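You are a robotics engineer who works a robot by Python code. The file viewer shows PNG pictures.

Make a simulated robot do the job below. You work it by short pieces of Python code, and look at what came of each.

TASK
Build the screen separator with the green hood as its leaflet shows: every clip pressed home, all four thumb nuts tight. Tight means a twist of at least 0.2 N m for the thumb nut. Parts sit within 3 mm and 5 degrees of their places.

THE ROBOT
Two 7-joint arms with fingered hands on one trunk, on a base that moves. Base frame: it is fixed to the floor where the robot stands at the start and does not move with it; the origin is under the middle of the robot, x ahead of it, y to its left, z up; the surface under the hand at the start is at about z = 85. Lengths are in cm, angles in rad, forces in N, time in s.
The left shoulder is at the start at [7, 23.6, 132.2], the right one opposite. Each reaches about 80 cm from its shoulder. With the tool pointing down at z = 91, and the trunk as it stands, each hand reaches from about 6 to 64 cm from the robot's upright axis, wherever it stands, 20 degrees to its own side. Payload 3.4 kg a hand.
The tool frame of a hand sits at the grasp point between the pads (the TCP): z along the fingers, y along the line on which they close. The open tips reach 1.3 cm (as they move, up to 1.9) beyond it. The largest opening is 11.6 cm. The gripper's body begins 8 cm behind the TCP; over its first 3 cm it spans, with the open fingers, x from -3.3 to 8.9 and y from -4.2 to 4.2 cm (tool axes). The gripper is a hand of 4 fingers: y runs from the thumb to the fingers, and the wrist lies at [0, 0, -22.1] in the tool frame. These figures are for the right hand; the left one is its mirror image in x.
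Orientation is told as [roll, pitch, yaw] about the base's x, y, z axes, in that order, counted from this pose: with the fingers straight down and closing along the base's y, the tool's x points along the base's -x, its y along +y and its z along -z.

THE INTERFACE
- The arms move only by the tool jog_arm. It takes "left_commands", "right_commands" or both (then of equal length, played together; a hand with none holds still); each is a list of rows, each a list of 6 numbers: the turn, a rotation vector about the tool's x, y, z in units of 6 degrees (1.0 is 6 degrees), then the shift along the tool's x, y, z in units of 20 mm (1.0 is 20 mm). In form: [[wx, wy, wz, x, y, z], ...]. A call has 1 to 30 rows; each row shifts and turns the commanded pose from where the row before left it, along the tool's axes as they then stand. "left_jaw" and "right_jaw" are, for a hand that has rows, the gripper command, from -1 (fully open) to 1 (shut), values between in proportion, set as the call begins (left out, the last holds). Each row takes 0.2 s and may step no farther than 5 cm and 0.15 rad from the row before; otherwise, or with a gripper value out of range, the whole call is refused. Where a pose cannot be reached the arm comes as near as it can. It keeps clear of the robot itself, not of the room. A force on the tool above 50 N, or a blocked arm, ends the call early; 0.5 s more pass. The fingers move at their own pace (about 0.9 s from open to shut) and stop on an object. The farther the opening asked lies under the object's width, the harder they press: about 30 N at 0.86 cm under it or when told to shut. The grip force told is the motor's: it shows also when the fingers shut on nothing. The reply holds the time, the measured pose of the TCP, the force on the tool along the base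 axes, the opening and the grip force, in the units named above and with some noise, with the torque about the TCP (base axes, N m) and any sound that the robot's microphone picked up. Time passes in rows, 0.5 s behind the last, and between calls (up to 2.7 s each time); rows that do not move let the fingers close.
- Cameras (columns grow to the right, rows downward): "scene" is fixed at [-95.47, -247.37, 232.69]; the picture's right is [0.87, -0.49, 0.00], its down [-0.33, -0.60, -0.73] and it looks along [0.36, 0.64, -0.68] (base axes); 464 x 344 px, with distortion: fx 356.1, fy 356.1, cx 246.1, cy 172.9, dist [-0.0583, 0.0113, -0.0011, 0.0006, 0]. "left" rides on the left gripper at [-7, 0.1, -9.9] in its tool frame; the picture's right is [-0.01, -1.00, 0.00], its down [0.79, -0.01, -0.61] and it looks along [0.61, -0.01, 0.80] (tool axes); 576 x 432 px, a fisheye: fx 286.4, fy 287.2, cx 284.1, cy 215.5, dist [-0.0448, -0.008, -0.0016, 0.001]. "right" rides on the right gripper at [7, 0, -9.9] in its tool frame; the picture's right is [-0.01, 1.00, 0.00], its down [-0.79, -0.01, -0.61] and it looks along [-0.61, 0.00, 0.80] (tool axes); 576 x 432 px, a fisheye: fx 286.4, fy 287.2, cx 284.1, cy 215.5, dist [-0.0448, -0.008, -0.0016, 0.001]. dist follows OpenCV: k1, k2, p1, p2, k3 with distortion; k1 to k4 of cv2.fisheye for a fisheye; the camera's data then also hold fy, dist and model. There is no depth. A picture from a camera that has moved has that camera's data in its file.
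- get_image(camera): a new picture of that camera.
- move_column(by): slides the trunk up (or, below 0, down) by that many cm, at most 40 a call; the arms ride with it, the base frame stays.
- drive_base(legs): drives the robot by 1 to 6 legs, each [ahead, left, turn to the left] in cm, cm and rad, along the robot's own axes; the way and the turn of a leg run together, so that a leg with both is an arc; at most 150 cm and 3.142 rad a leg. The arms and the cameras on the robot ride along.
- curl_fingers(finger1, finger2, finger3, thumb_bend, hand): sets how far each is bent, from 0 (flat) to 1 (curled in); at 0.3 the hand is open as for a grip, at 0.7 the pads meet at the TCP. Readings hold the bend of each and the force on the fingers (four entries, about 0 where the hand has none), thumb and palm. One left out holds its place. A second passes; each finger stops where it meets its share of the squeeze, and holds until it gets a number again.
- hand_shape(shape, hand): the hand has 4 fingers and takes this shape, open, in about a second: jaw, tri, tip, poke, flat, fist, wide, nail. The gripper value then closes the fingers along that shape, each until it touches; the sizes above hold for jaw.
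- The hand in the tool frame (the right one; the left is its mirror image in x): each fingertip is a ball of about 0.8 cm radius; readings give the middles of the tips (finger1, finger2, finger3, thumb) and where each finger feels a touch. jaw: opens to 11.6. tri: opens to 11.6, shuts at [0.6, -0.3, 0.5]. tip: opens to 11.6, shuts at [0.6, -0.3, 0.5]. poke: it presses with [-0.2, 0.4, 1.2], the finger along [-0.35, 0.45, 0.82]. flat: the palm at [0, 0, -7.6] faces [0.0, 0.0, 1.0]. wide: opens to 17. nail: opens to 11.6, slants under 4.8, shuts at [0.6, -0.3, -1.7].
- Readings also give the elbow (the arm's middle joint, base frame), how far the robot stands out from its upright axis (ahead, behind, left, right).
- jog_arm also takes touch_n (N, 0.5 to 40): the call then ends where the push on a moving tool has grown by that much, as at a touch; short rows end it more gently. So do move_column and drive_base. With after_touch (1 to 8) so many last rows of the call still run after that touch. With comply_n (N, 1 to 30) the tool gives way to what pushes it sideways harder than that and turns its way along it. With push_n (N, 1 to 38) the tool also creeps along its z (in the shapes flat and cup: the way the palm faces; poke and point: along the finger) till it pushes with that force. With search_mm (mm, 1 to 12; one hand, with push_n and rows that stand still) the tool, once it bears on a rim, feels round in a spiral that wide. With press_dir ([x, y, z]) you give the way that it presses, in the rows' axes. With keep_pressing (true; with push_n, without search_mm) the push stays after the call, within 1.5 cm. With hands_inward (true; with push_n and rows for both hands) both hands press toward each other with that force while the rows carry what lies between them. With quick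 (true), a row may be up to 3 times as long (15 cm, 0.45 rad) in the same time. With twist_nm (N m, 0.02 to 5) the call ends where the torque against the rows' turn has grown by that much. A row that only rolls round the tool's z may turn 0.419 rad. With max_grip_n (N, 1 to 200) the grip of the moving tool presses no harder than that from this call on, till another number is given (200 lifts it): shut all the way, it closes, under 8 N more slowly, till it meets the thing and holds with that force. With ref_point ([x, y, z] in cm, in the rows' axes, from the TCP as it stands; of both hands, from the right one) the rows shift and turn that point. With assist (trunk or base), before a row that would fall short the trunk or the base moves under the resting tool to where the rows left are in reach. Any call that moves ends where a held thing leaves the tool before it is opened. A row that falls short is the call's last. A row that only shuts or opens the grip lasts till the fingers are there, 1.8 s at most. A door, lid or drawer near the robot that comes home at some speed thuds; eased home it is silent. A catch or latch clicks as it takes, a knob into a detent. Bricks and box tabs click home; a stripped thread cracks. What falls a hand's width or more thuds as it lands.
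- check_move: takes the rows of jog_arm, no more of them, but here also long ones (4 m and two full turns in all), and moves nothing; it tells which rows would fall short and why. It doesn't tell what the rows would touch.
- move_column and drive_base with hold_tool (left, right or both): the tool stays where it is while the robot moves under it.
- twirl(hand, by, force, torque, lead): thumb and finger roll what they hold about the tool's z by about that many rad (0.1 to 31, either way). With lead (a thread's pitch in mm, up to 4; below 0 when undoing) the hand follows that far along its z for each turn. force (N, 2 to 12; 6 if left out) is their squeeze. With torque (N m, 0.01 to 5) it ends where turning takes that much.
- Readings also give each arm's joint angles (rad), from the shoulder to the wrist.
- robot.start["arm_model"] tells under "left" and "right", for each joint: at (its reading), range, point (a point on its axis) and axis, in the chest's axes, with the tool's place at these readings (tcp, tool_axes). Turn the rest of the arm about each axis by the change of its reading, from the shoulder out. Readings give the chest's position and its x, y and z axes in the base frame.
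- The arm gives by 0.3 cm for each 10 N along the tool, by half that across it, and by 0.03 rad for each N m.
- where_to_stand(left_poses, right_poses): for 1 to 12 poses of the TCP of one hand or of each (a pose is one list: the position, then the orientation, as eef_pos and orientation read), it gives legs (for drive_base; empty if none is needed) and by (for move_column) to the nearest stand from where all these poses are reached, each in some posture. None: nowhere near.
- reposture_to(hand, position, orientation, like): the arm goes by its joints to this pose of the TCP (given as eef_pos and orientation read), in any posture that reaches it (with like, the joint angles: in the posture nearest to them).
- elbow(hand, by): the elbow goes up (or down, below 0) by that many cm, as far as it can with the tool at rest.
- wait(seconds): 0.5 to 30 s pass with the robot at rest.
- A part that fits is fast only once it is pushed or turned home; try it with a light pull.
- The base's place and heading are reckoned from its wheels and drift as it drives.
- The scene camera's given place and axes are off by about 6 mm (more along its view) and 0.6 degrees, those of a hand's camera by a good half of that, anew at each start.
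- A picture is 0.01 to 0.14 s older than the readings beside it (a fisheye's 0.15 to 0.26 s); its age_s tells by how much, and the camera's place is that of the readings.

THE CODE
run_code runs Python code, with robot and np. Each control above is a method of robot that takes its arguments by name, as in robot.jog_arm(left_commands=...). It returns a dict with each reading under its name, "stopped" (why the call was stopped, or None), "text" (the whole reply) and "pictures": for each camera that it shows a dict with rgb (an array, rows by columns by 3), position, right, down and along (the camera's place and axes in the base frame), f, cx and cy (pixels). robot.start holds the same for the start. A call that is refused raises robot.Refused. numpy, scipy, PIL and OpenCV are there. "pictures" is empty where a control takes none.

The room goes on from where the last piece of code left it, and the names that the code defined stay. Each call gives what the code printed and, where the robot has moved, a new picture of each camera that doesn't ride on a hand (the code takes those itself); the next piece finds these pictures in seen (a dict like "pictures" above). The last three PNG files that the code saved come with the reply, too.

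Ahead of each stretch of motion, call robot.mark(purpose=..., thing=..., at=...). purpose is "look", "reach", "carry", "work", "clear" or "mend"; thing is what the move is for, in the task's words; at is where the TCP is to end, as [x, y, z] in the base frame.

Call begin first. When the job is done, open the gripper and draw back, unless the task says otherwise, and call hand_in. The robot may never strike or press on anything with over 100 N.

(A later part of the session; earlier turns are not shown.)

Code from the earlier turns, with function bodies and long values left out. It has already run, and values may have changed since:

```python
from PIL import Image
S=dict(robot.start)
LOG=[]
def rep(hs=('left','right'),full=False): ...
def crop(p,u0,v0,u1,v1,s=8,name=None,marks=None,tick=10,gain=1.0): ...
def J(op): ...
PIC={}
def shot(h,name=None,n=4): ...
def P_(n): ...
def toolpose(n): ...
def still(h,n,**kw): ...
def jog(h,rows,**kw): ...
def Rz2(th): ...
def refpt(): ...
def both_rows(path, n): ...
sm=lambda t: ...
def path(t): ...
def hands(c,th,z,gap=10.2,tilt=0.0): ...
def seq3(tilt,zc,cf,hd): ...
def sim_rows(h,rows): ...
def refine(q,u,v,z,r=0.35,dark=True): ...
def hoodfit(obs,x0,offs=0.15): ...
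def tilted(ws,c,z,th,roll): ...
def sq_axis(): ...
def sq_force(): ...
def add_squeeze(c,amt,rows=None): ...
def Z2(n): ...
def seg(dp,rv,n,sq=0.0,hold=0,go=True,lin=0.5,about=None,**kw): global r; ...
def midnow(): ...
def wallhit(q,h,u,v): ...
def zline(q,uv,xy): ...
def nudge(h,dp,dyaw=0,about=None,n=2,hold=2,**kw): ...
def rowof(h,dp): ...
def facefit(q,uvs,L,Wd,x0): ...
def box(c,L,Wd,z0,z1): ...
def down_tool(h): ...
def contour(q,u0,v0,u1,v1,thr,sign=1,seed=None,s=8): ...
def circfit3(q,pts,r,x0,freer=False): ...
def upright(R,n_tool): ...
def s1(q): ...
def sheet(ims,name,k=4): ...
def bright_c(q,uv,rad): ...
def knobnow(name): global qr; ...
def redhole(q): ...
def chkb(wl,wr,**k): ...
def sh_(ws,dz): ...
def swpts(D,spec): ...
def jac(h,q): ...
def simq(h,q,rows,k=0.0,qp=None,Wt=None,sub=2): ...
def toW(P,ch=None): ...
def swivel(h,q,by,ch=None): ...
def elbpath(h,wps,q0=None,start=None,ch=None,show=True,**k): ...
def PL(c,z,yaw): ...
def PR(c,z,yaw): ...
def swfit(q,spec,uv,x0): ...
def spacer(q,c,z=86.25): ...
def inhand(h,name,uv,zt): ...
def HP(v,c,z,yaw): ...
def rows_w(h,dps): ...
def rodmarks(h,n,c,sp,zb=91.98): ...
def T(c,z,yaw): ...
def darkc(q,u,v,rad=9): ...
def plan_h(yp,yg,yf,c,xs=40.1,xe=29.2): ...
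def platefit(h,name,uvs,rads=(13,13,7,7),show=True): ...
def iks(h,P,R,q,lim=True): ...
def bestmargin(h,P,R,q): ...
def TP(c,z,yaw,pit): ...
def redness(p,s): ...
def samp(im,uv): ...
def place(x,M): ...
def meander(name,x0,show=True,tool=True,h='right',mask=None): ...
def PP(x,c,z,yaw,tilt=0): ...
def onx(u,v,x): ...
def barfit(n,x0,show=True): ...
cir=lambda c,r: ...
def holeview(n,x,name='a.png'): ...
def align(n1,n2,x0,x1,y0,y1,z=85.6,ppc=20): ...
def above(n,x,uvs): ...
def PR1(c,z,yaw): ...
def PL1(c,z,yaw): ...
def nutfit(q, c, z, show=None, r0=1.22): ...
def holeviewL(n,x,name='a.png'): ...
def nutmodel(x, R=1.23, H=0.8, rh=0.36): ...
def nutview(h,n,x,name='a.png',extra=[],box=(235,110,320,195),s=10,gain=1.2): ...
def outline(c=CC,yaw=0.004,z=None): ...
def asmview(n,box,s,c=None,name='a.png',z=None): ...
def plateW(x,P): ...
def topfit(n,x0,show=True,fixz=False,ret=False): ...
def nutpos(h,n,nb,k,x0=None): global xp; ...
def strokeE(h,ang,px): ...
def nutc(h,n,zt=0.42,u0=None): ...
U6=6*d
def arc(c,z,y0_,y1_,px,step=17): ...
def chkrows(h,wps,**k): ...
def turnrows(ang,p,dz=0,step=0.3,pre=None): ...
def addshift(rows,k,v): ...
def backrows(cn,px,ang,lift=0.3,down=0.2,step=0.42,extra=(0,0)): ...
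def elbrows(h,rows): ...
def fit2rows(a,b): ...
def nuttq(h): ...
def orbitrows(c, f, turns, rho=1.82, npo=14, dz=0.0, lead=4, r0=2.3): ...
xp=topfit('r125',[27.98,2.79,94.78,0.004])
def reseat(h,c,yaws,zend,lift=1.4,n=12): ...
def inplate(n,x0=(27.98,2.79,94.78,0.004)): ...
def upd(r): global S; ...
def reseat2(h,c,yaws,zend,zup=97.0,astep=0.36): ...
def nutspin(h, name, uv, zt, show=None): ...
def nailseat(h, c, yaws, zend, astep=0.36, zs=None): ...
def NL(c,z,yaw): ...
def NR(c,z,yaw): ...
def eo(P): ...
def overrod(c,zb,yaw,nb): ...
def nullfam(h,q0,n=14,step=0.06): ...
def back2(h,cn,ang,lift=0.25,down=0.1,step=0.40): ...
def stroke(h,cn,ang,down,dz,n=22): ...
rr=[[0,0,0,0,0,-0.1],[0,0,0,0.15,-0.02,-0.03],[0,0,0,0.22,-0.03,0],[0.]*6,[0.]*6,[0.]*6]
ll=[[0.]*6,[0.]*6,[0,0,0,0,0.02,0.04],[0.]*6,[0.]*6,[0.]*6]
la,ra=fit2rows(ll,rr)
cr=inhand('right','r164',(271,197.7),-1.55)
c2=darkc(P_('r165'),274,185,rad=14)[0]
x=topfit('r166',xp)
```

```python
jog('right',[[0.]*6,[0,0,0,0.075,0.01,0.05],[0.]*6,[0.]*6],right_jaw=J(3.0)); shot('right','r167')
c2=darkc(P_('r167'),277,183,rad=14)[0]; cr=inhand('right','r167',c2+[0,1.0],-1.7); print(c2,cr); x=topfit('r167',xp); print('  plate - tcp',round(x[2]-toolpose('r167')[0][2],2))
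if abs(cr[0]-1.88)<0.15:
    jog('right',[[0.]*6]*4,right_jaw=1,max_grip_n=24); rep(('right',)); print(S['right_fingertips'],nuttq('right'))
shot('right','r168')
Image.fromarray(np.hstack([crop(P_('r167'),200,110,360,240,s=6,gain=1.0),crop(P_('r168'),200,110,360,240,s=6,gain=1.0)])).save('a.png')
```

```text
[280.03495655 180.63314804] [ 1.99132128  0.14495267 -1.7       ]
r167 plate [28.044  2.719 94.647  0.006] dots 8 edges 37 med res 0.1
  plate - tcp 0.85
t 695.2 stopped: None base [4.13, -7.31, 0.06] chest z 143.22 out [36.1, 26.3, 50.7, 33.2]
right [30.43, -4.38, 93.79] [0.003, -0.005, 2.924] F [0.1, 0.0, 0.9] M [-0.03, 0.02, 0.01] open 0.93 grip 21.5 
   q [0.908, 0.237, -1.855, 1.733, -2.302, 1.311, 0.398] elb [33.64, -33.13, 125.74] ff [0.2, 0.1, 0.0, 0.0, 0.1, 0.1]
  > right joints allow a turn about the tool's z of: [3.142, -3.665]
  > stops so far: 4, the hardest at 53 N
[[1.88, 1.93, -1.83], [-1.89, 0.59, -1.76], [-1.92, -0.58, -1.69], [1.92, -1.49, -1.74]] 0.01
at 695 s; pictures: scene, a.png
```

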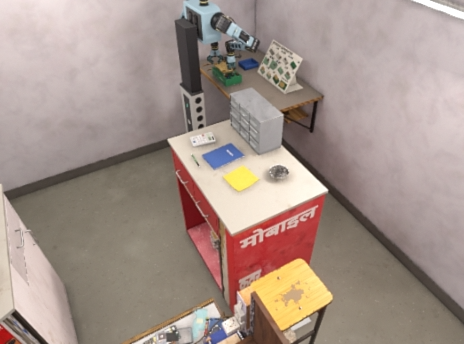

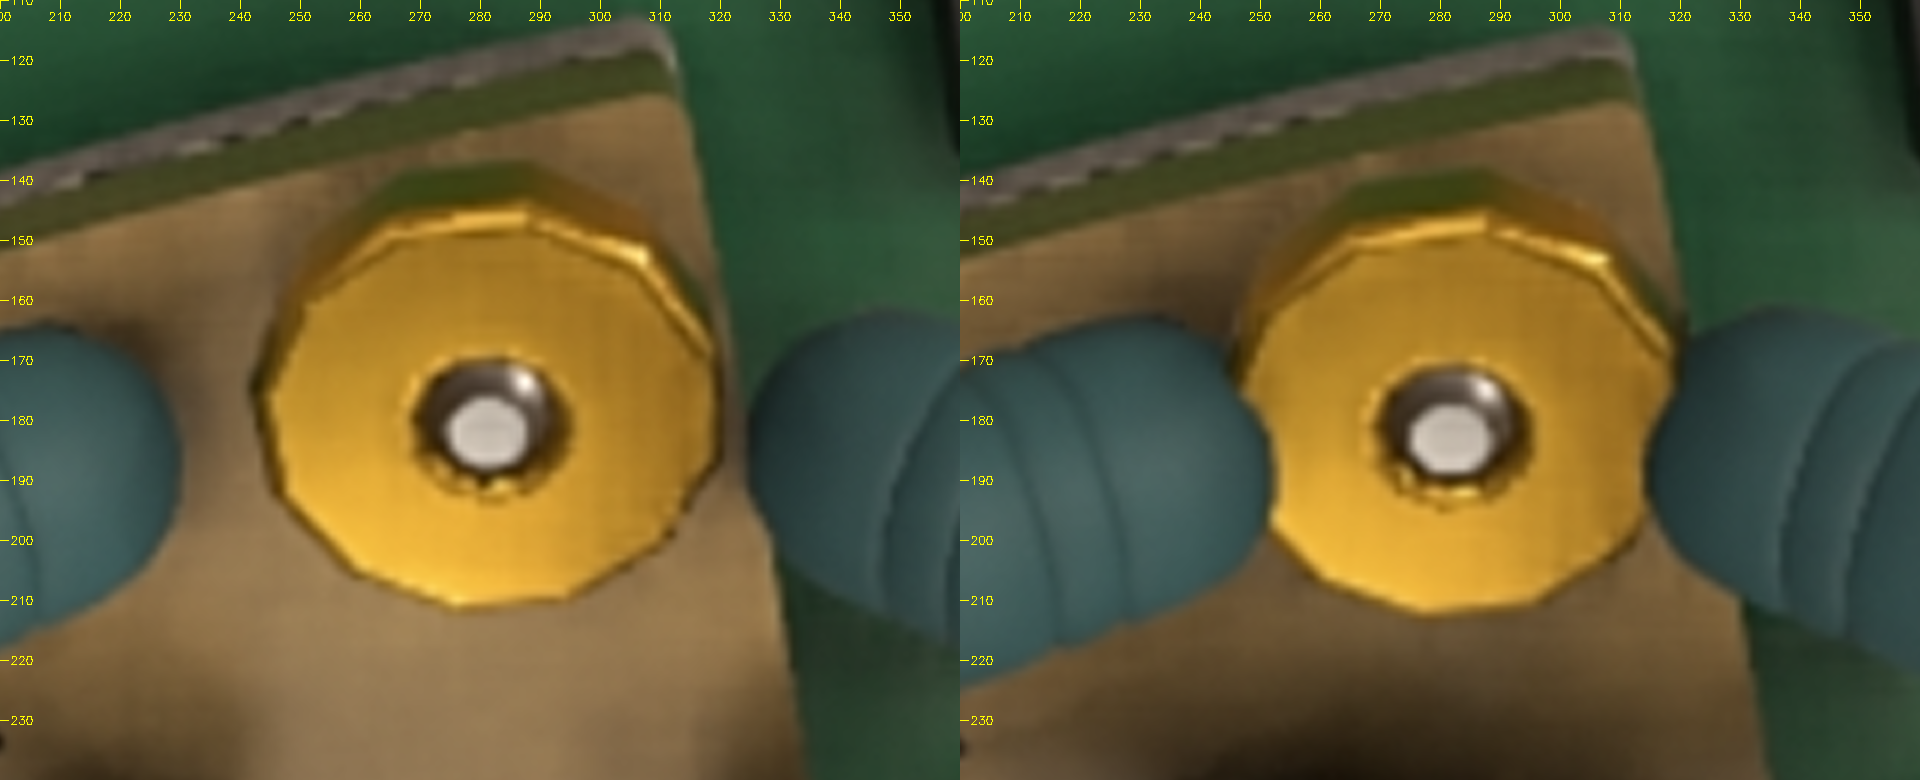

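```python
still('right',1,right_jaw=1,max_grip_n=28); rep(('right',)); print(S['right_fingertips'],nuttq('right'))
shot('right','r169'); x=topfit('r169',xp); print('  plate - tcp',round(x[2]-toolpose('r169')[0][2],2))
Image.fromarray(np.hstack([crop(P_('r168'),200,110,360,240,s=6,gain=1.0),crop(P_('r169'),200,110,360,240,s=6,gain=1.0)])).save('a.png')
```

```text
t 696.2 stopped: None base [4.13, -7.31, 0.06] chest z 143.23 out [36.1, 26.3, 50.7, 33.2]
right [30.46, -4.4, 93.81] [0.003, -0.003, 2.924] F [1.8, 0.3, 5.9] M [-0.06, -0.09, -0.01] open 0.73 grip 4.6 
   q [0.908, 0.237, -1.855, 1.733, -2.304, 1.311, 0.398] elb [33.64, -33.13, 125.74] ff [11.2, 0.0, 0.0, 0.0, 8.5, 0.1]
  > right_touch: [[1.86, 1.31, -1.51], -, -, [1.85, -0.99, -1.76]]
  > right joints allow a turn about the tool's z of: [3.142, -3.665]
  > stops so far: 4, the hardest at 53 N
[[1.93, 1.45, -1.86], [-1.95, 0.45, -1.85], [-1.87, -0.53, -1.94], [1.93, -1.14, -1.91]] -0.023
r169 plate [28.01   2.709 94.782  0.006] dots 5 edges 30 med res 0.15
  plate - tcp 0.88
at 696 s; pictures: scene, a.png
```

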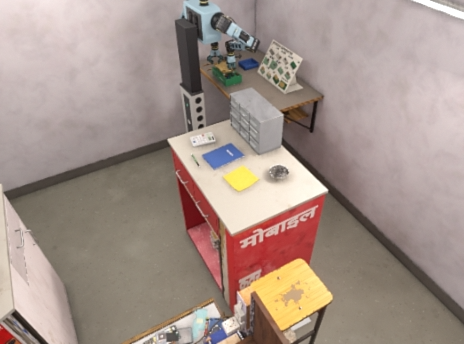

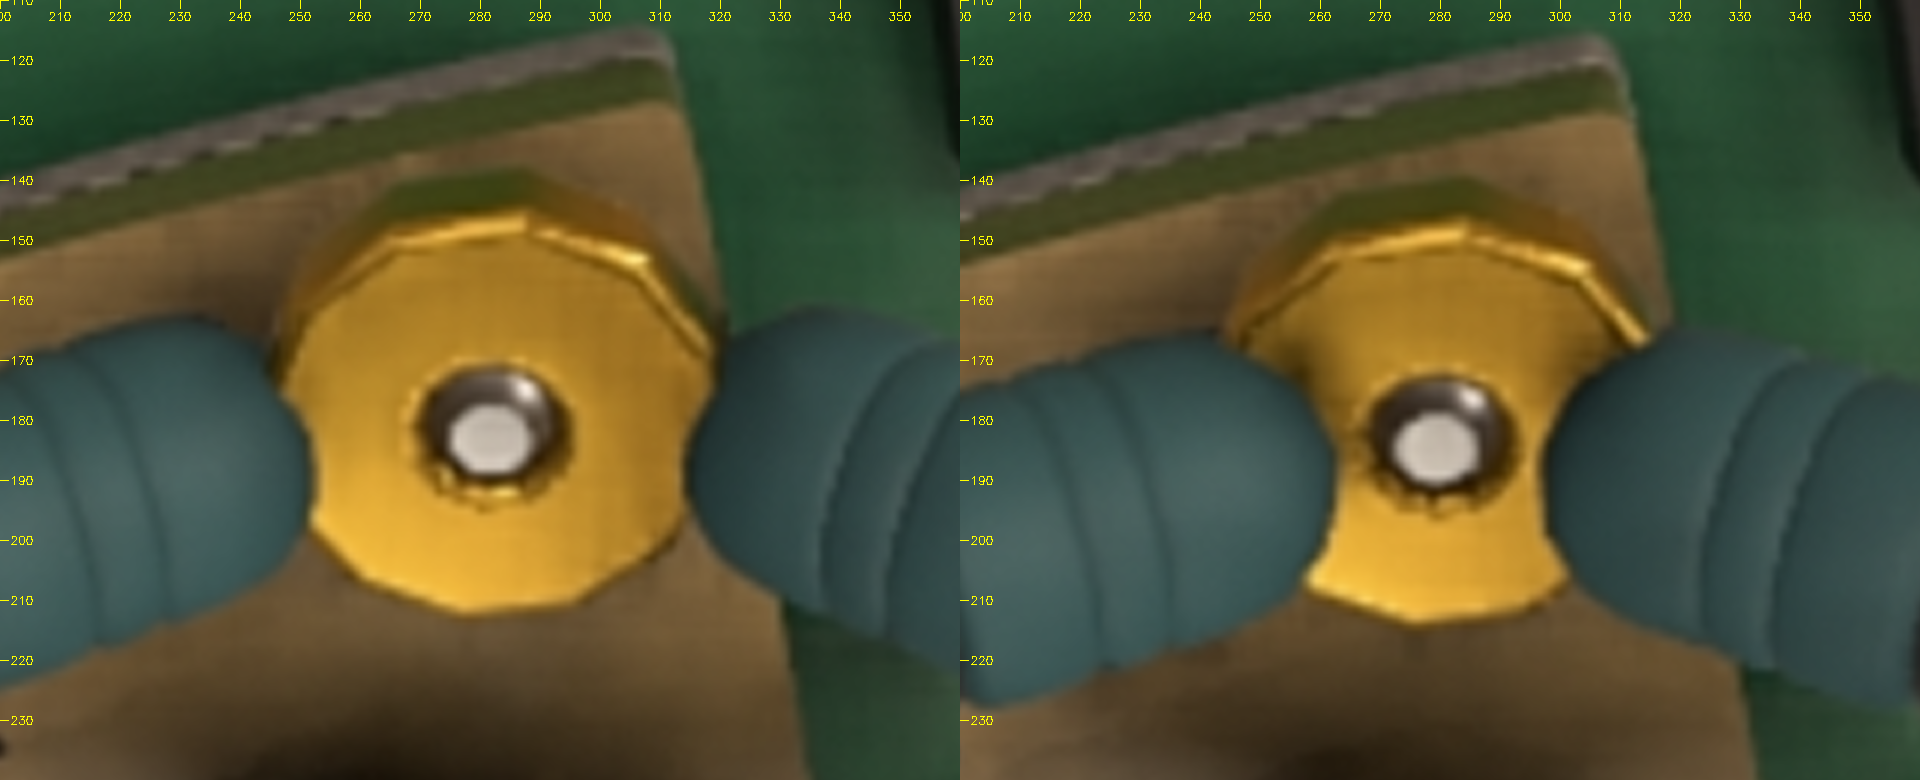

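```python
cr=inhand('right','r169',(279.8,183),-1.8); print(cr)
rows=[[0.]*6]*2+[[0,0,0.07/U6,0,0,0]]*4+[[0.]*6]*1
jog('right',rows,ref_point=[float(cr[0]),float(cr[1]),-1.85],twist_nm=0.36); rep(('right',)); print(S['right_fingertips'],nuttq('right'))
shot('right','r170'); x=topfit('r170',xp); print('  plate - tcp',round(x[2]-toolpose('r170')[0][2],2))
Image.fromarray(np.hstack([crop(P_('r169'),200,110,360,240,s=6,gain=1.0),crop(P_('r170'),200,110,360,240,s=6,gain=1.0)])).save('a.png')
```

```text
[ 2.00170429  0.13918853 -1.8       ]
t 698.2 stopped: None base [4.13, -7.31, 0.06] chest z 143.19 out [35.4, 26.3, 50.7, 32.9]
right [30.56, -3.65, 93.98] [0.003, -0.007, 2.645] F [-3.5, 0.7, 4.6] M [-0.02, -0.12, 0.03] open 0.67 grip 7.8 
   q [0.855, 0.234, -1.796, 1.712, -2.33, 1.344, 0.635] elb [32.95, -32.97, 124.76] ff [5.1, 0.0, 0.0, 0.1, 5.7, 0.0]
  > right_touch: [[2.04, 1.27, -1.74], -, -, [2.01, -1.01, -1.64]]
  > right joints allow a turn about the tool's z of: [2.793, -4.014]
  > stops so far: 4, the hardest at 53 N
[[1.98, 1.63, -1.91], [-1.86, 0.45, -1.75], [-1.87, -0.53, -1.94], [1.93, -1.14, -1.91]] 0.05
r170 plate [28.051  2.78  94.727  0.004] dots 13 edges 15 med res 0.32
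  plate - tcp 0.75
at 698 s; pictures: scene, a.png
```

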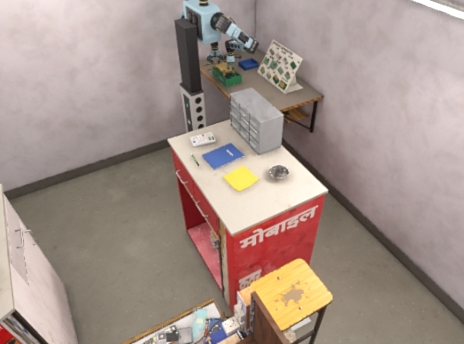

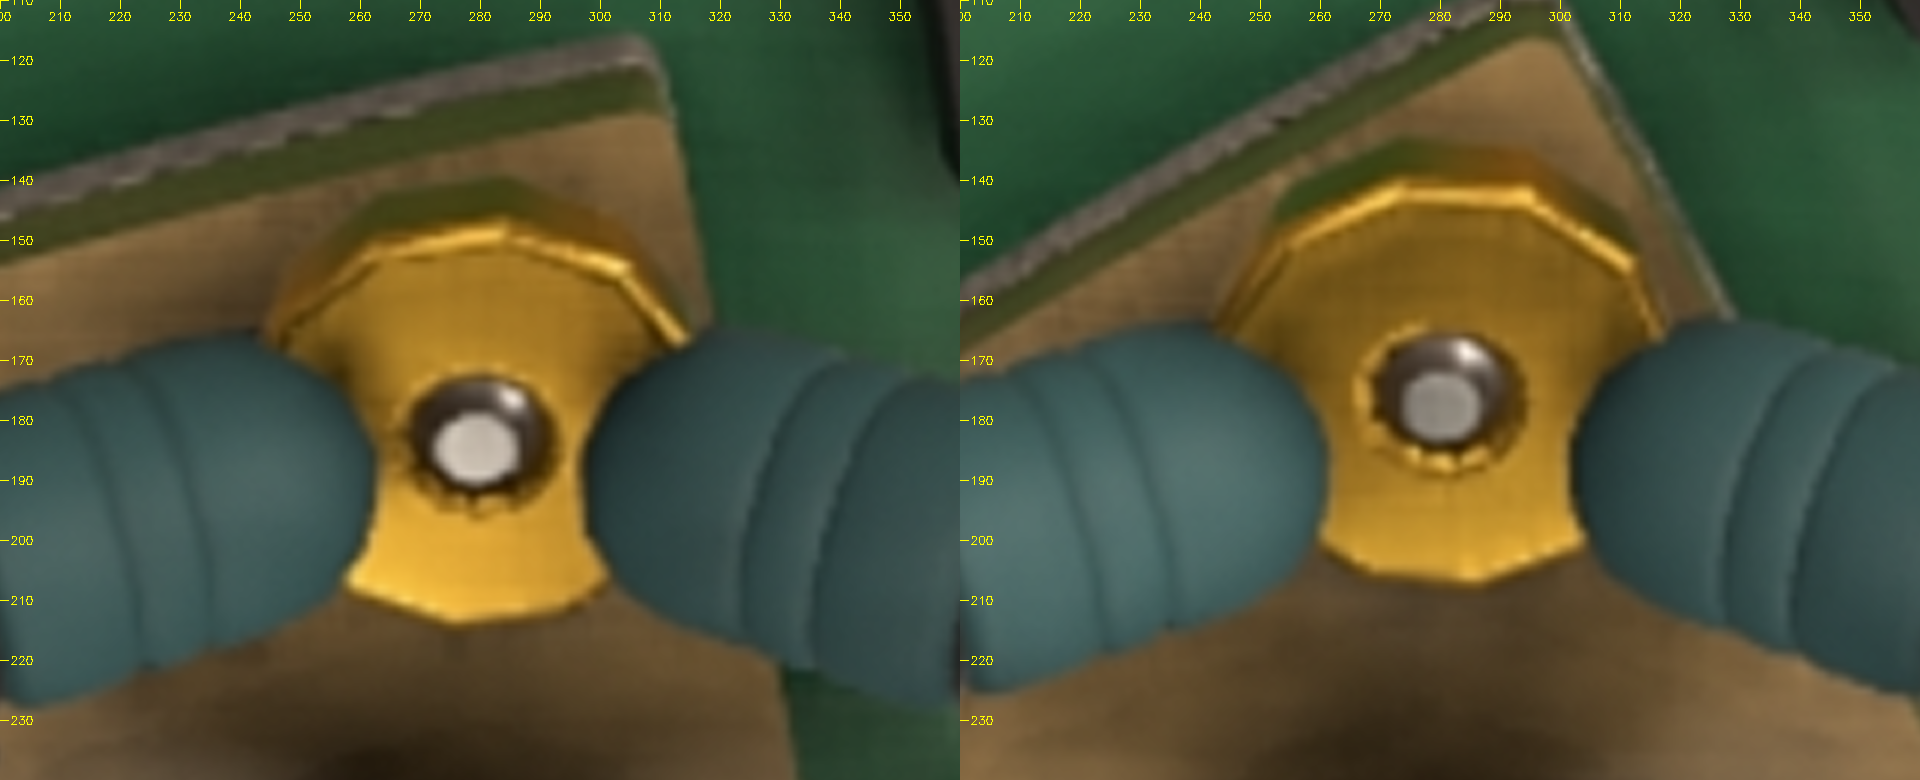

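```python
robot.mark(purpose="mend",thing="grip on thumb nut on rod A",at=[30.7,-3.8,94.0])
jog('right',[[0.]*6,[0,0,0,0.06,0.05,-0.05],[0.]*6,[0.]*6],right_jaw=J(3.1)); rep(('right',)); shot('right','r171')
c2=darkc(P_('r171'),277,181,rad=14)[0]; cr=inhand('right','r171',c2+[0,1.0],-1.65); print(c2,cr); x=topfit('r171',xp); print('  plate - tcp',round(x[2]-toolpose('r171')[0][2],2))
Image.fromarray(crop(P_('r171'),200,110,360,240,s=6,gain=1.0)).save('a.png')
```

```text
t 700.9 stopped: None base [4.13, -7.31, 0.06] chest z 143.14 out [35.6, 26.3, 50.7, 33.2]
right [30.86, -3.99, 93.89] [0.003, -0.009, 2.645] F [-0.2, -0.2, 1.4] M [0.0, -0.04, 0.03] open 3.08 grip 0.1 
   q [0.857, 0.243, -1.794, 1.719, -2.33, 1.342, 0.634] elb [32.81, -33.2, 124.68] ff [0.1, 0.0, 0.0, 0.0, 0.0, 0.1]
  > right joints allow a turn about the tool's z of: [2.793, -4.014]
  > stops so far: 4, the hardest at 53 N
[277.27561403 181.13795191] [ 1.94423399  0.05677864 -1.65      ]
r171 plate [28.145  2.687 94.694  0.008] dots 17 edges 17 med res 0.18
  plate - tcp 0.76
at 701 s; pictures: scene, a.png
```

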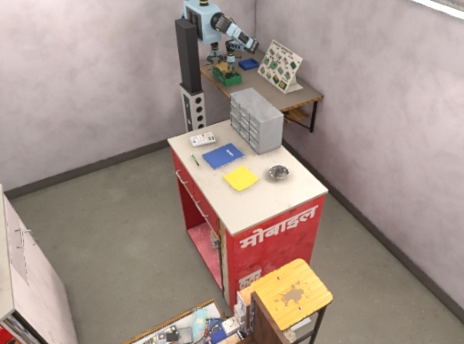

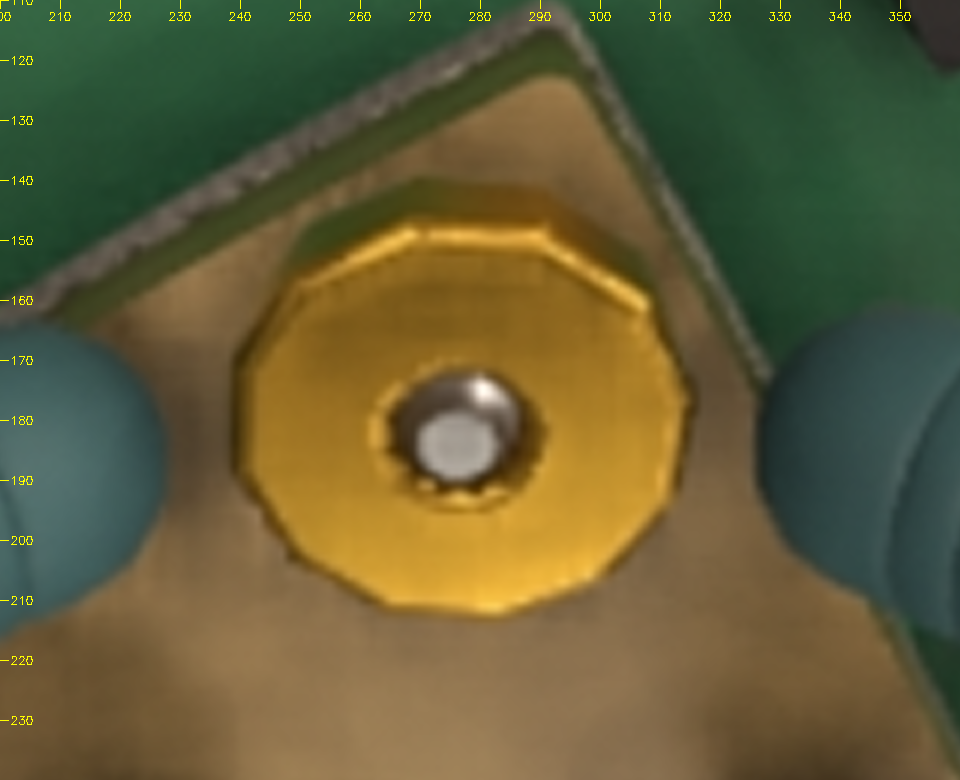

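```python
robot.mark(purpose="work",thing="thumb nut on rod A",at=[31.1,-3.4,93.9])
jog('right',[[0.]*6]*5,right_jaw=1,max_grip_n=20); rep(('right',)); print(S['right_fingertips'],nuttq('right'))
shot('right','r172'); x=topfit('r172',xp); print('  plate - tcp',round(x[2]-toolpose('r172')[0][2],2))
Image.fromarray(crop(P_('r172'),200,110,360,240,s=6,gain=1.0)).save('a.png')
```

```text
t 702.7 stopped: None base [4.13, -7.31, 0.06] chest z 143.14 out [35.6, 26.3, 50.7, 33.2]
right [30.88, -3.97, 93.84] [0.005, -0.009, 2.645] F [-0.2, 0.6, 0.2] M [-0.02, 0.02, 0.03] open 0.81 grip 20.1 
   q [0.855, 0.243, -1.796, 1.717, -2.33, 1.342, 0.632] elb [32.81, -33.2, 124.68] ff [4.2, 0.0, 0.1, 0.0, 4.5, 0.1]
  > right_touch: [[1.82, 1.23, -1.8], -, -, [1.9, -1.18, -1.84]]
  > right joints allow a turn about the tool's z of: [2.793, -4.014]
  > stops so far: 4, the hardest at 53 N
[[1.88, 1.49, -1.79], [-1.92, 0.36, -1.87], [-1.88, -0.39, -1.8], [1.79, -1.4, -1.78]] 0.022
r172 plate [28.214  2.691 94.779  0.002] dots 12 edges 15 med res 0.45
  plate - tcp 0.89
at 703 s; pictures: scene, a.png
```

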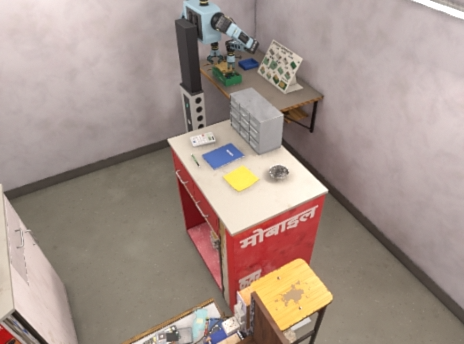

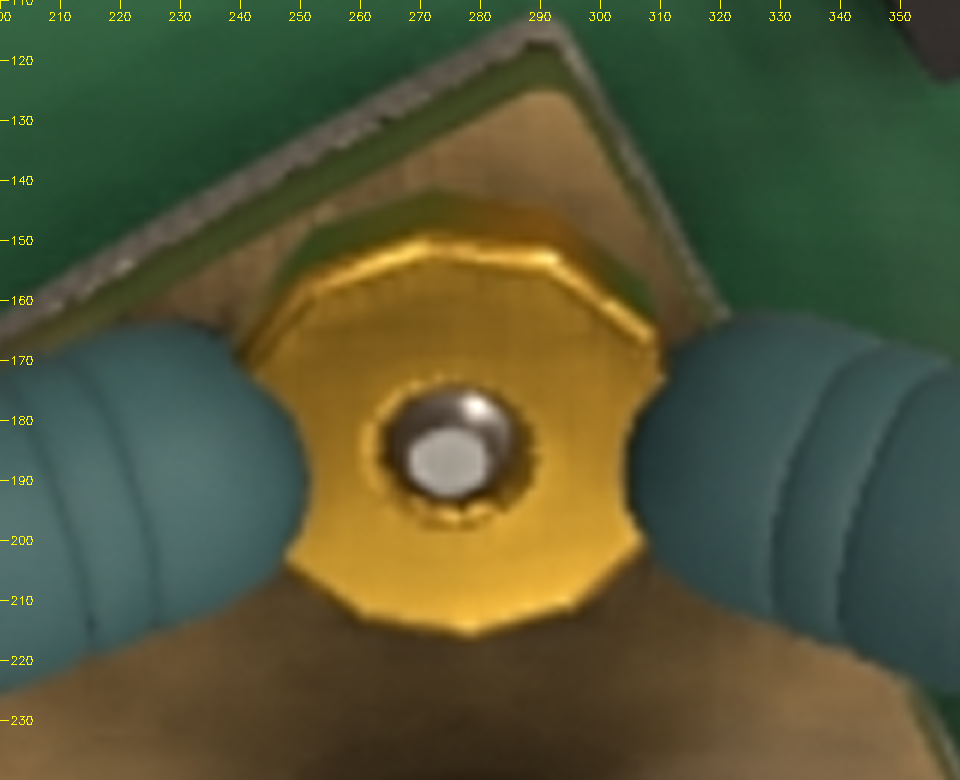

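```python
cr=inhand('right','r172',(275.5,185),-1.8); print(cr)
rows=[[0.]*6]*2+[[0,0,0.08/U6,0,0,0]]*4+[[0.]*6]*1
jog('right',rows,ref_point=[float(cr[0]),float(cr[1]),-1.85],twist_nm=0.36,right_jaw=1,max_grip_n=30); rep(('right',)); print(S['right_fingertips'],nuttq('right'))
shot('right','r173'); x=topfit('r173',xp); print('  plate - tcp',round(x[2]-toolpose('r173')[0][2],2))
Image.fromarray(np.hstack([crop(P_('r172'),200,110,360,240,s=6,gain=1.0),crop(P_('r173'),200,110,360,240,s=6,gain=1.0)])).save('a.png')
```

```text
[ 1.93104122  0.00456638 -1.8       ]
t 705.0 stopped: None base [4.13, -7.31, 0.06] chest z 143.35 out [34.3, 26.3, 50.8, 32.6]
right [31.11, -3.23, 94.1] [0.007, -0.002, 2.328] F [-3.4, 4.0, 1.4] M [-0.06, -0.06, 0.04] open 0.64 grip 9.9 
   q [0.799, 0.23, -1.73, 1.691, -2.367, 1.384, 0.904] elb [31.73, -32.92, 123.84] ff [7.6, 0.0, 0.0, 0.0, 10.1, 0.0]
  > right_touch: [[1.98, 1.24, -1.58], -, -, [2.09, -1.24, -1.62]]
  > right joints allow a turn about the tool's z of: [2.443, -4.363]
  > stops so far: 4, the hardest at 53 N
[[1.92, 1.51, -1.91], [-1.92, 0.36, -1.87], [-1.88, -0.39, -1.8], [1.93, -1.27, -1.9]] 0.035
r173 plate [28.113  2.77  94.756  0.003] dots 18 edges 14 med res 0.11
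  plate - tcp 0.71
at 705 s; pictures: scene, a.png
```

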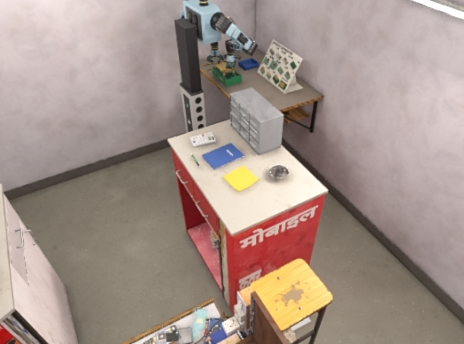

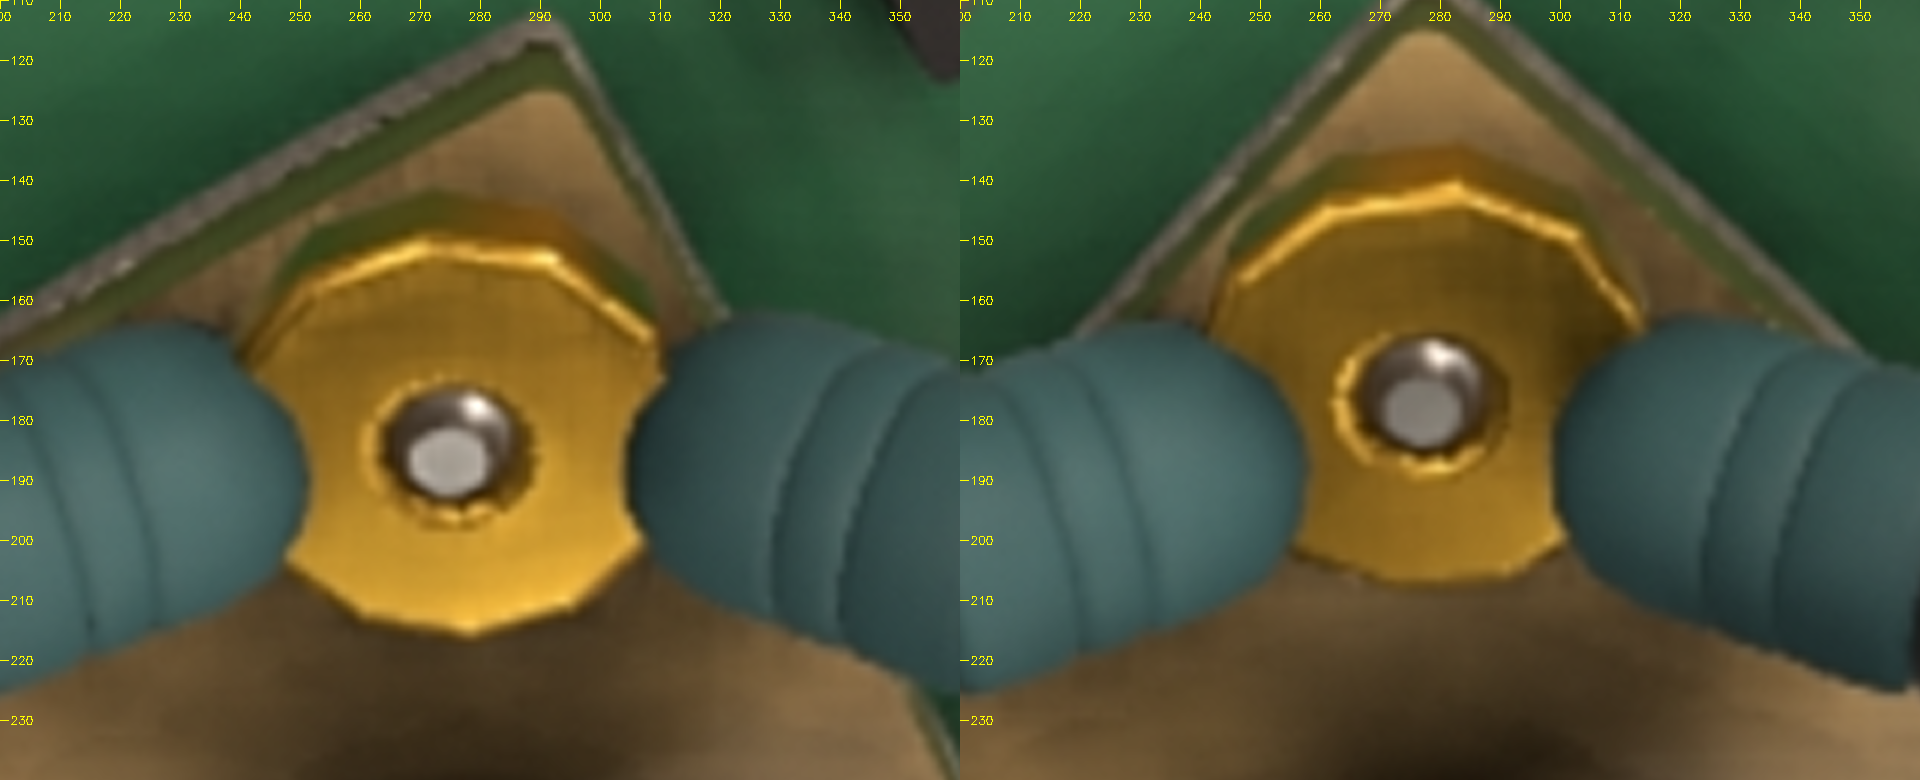

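```python
cr=inhand('right','r173',(277.3,176.5),-1.6); print(cr)
robot.mark(purpose="mend",thing="grip on thumb nut on rod A",at=[33.5,-6.4,94.0])
rr=back2('right',[cr[0]-0.12,cr[1]],3.1,lift=0.25,down=0.12); print(robot.check_move(right_commands=[[float(v) for v in r] for r in rr])['text'][:60])
jog('right',rr,right_jaw=J(3.3),quick=True); rep(('right',)); shot('right','r174')
c2=darkc(P_('r174'),275,183,rad=14)[0]; cr=inhand('right','r174',c2+[0,1.0],-1.6); print(c2,cr); x=topfit('r174',xp); print('  plate - tcp',round(x[2]-toolpose('r174')[0][2],2))
Image.fromarray(crop(P_('r174'),200,110,360,240,s=6,gain=1.0)).save('a.png')
```

```text
[ 2.11965075  0.06054258 -1.6       ]
every row is in reach
right fingertips at the last pose, as 
t 709.7 stopped: None base [4.13, -7.31, 0.06] chest z 143.07 out [39.8, 26.3, 50.7, 30.9]
right [33.74, -6.45, 94.19] [-0.005, 0.002, -0.863] F [-0.4, 0.5, 0.0] M [-0.02, -0.02, 0.0] open 3.43 grip 0.1 
   q [1.328, 0.122, -2.239, 1.728, -1.988, 0.953, -1.967] elb [38.66, -30.05, 134.82] ff [0.0, 0.0, 0.0, 0.1, 0.0, 0.1]
  > right joints allow a turn about the tool's z of: [5.76, -1.047]
  > stops so far: 4, the hardest at 53 N
[277.86944744 178.64818685] [ 2.00540156  0.07581968 -1.6       ]
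r174 plate [28.005  2.84  94.799  0.011] dots 3 edges 32 med res 0.23
  plate - tcp 0.62
at 710 s; pictures: scene, a.png
```

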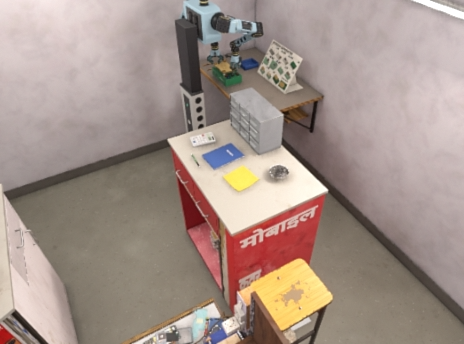

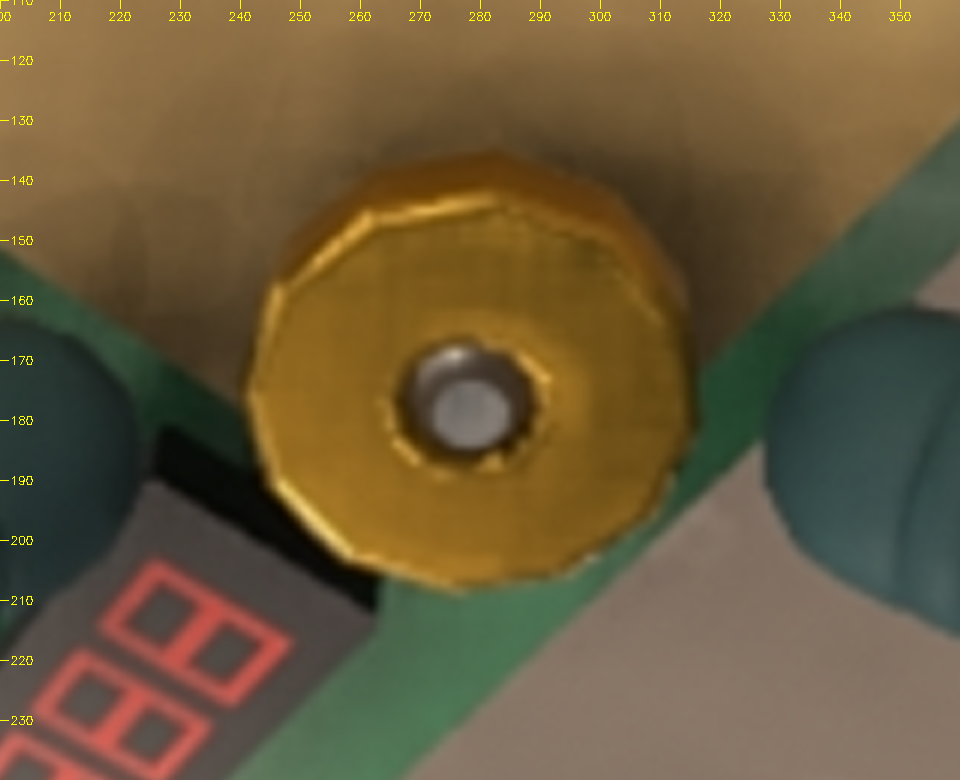

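```python
robot.mark(purpose="work",thing="thumb nut on rod A",at=[33.0,-6.7,93.8])
jog('right',[[0,0,0,0.055,0.045,0.07],[0.]*6])
jog('right',[[0.]*6]*3+[[0,0,0,0,0,0.06]]*2+[[0.]*6]*2,right_jaw=1,max_grip_n=10); rep(('right',)); print(S['right_fingertips'],S['right_mean force'])
shot('right','r175'); x=topfit('r175',xp); print('  plate - tcp',round(x[2]-toolpose('r175')[0][2],2))
Image.fromarray(crop(P_('r175'),200,110,360,240,s=6,gain=1.0)).save('a.png')
```

```text
t 712.7 stopped: None base [4.13, -7.31, 0.06] chest z 143.07 out [39.7, 26.3, 50.7, 30.7]
right [33.64, -6.35, 93.64] [-0.004, 0.002, -0.863] F [-0.8, -2.3, 3.1] M [0.11, 0.04, -0.06] open 0.92 grip 10.1 
   q [1.316, 0.115, -2.243, 1.712, -1.993, 0.948, -1.967] elb [38.47, -29.92, 134.48] ff [0.0, 0.0, 0.1, 0.1, 0.0, 0.1]
  > right joints allow a turn about the tool's z of: [5.76, -1.047]
  > stops so far: 4, the hardest at 53 N
[[1.91, 1.43, -2.09], [-1.95, 0.28, -1.94], [-1.93, -0.53, -1.83], [1.96, -1.39, -1.93]] [-2.1, -1.04, 1.72]
r175 plate [27.987  2.74  94.76   0.012] dots 3 edges 32 med res 0.23
  plate - tcp 1.08
at 713 s; pictures: scene, a.png
```

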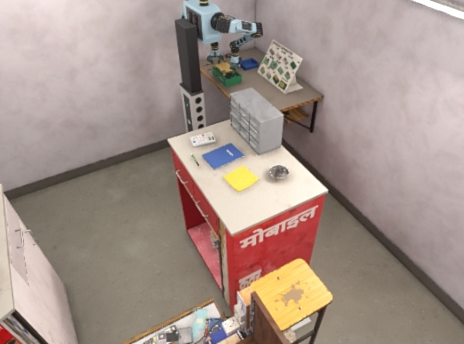

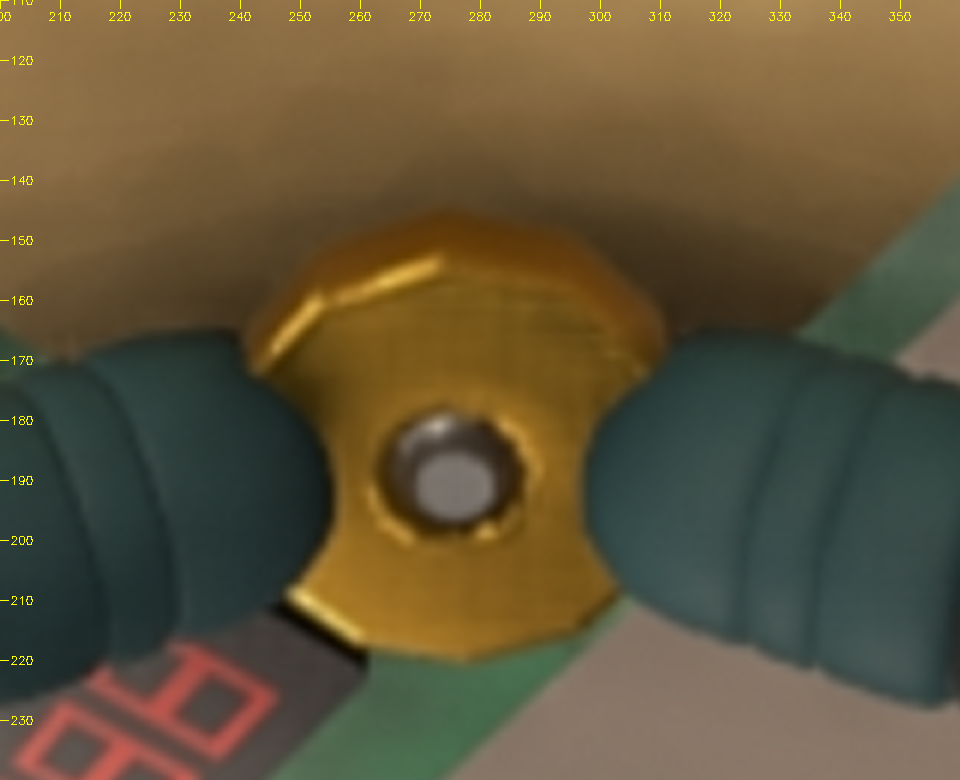

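```python
jog('right',[[0.]*6]*4,right_jaw=1,max_grip_n=24); rep(('right',)); print(S['right_fingertips'],S['right_mean force'],nuttq('right'))
shot('right','r176'); x=topfit('r176',xp); print('  plate - tcp',round(x[2]-toolpose('r176')[0][2],2))
Image.fromarray(np.hstack([crop(P_('r175'),200,110,360,240,s=6,gain=1.0),crop(P_('r176'),200,110,360,240,s=6,gain=1.0)])).save('a.png')
```

```text
t 714.0 stopped: None base [4.13, -7.31, 0.06] chest z 143.24 out [39.6, 26.3, 50.6, 30.8]
right [33.62, -6.25, 93.82] [-0.002, 0.003, -0.863] F [-2.0, -1.8, 3.3] M [0.16, -0.06, 0.05] open 0.66 grip 24.0 
   q [1.318, 0.117, -2.243, 1.714, -1.995, 0.946, -1.967] elb [38.47, -29.92, 134.48] ff [29.4, 0.0, 0.0, 0.0, 22.0, 0.0]
  > right_touch: [[1.83, 1.17, -1.74], -, -, [1.84, -1.24, -1.84]]
  > right joints allow a turn about the tool's z of: [5.76, -1.047]
  > stops so far: 4, the hardest at 53 N
[[1.91, 1.36, -1.96], [-1.88, 0.26, -1.74], [-1.85, -0.35, -1.95], [1.92, -1.32, -1.85]] [-1.85, -1.94, 3.36] 0.0
r176 plate [28.049  2.784 94.851  0.01 ] dots 3 edges 31 med res 0.27
  plate - tcp 0.99
at 714 s; pictures: scene, a.png
```

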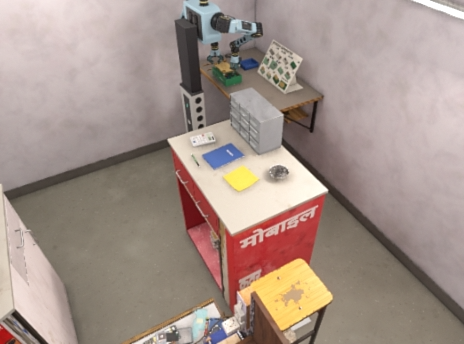

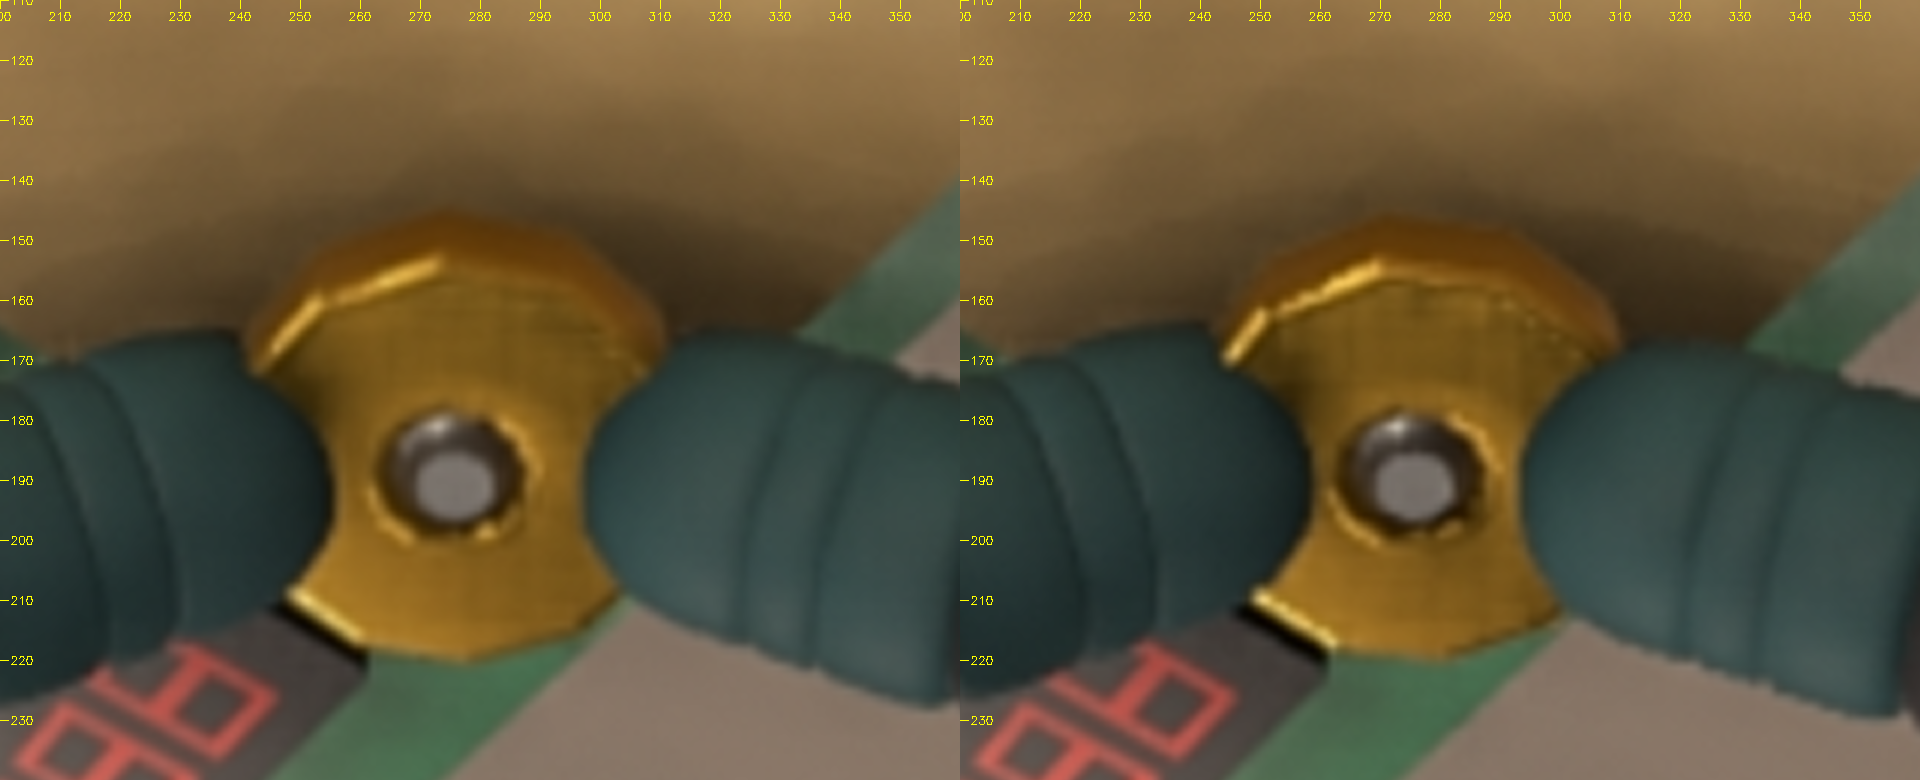

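```python
cr=inhand('right','r176',(275.7,188.8),-1.9); print(cr)
rows=[[0,0,0.085/U6,0,0,0]]*5+[[0.]*6]*1
jog('right',rows,ref_point=[float(cr[0]),float(cr[1]),-1.85],twist_nm=0.3); rep(('right',)); print(S['right_fingertips'],nuttq('right'))
shot('right','r177'); x=topfit('r177',xp); print('  plate - tcp',round(x[2]-toolpose('r177')[0][2],2))
Image.fromarray(np.hstack([crop(P_('r176'),200,110,360,240,s=6,gain=1.0),crop(P_('r177'),200,110,360,240,s=6,gain=1.0)])).save('a.png')
```

```text
[ 1.85471936  0.01129693 -1.9       ]
t 715.5 stopped: stopped in row 4 (right hand): the torque grew by the amount asked; the commanded pose is now the measured one base [4.13, -7.31, 0.06] chest z 143.24 out [39.5, 26.3, 50.7, 31.7]
right [33.26, -6.42, 93.79] [0.004, 0.007, -1.106] F [-2.4, 0.0, 1.0] M [0.11, -0.07, 0.24] open 0.65 grip 24.7 
   q [1.288, 0.15, -2.215, 1.738, -2.04, 0.972, -1.717] elb [38.08, -30.68, 133.83] ff [34.6, 0.0, 0.1, 0.1, 21.7, 0.1]
  > right_touch: [[1.73, 1.22, -1.57], -, -, [1.84, -1.08, -1.89]]
  > right joints allow a turn about the tool's z of: [5.411, -1.396]
  > stops so far: 4, the hardest at 53 N
  > stopped in row 4 (right hand): the torque grew by the amount asked; the commanded pose is now the measured one
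[[1.9, 1.31, -1.99], [-1.88, 0.26, -1.74], [-1.85, -0.35, -1.95], [1.92, -1.32, -1.85]] 0.2
r177 plate [27.942  2.679 94.748  0.028] dots 5 edges 32 med res 0.33
  plate - tcp 0.92
at 715 s; pictures: scene, a.png
```

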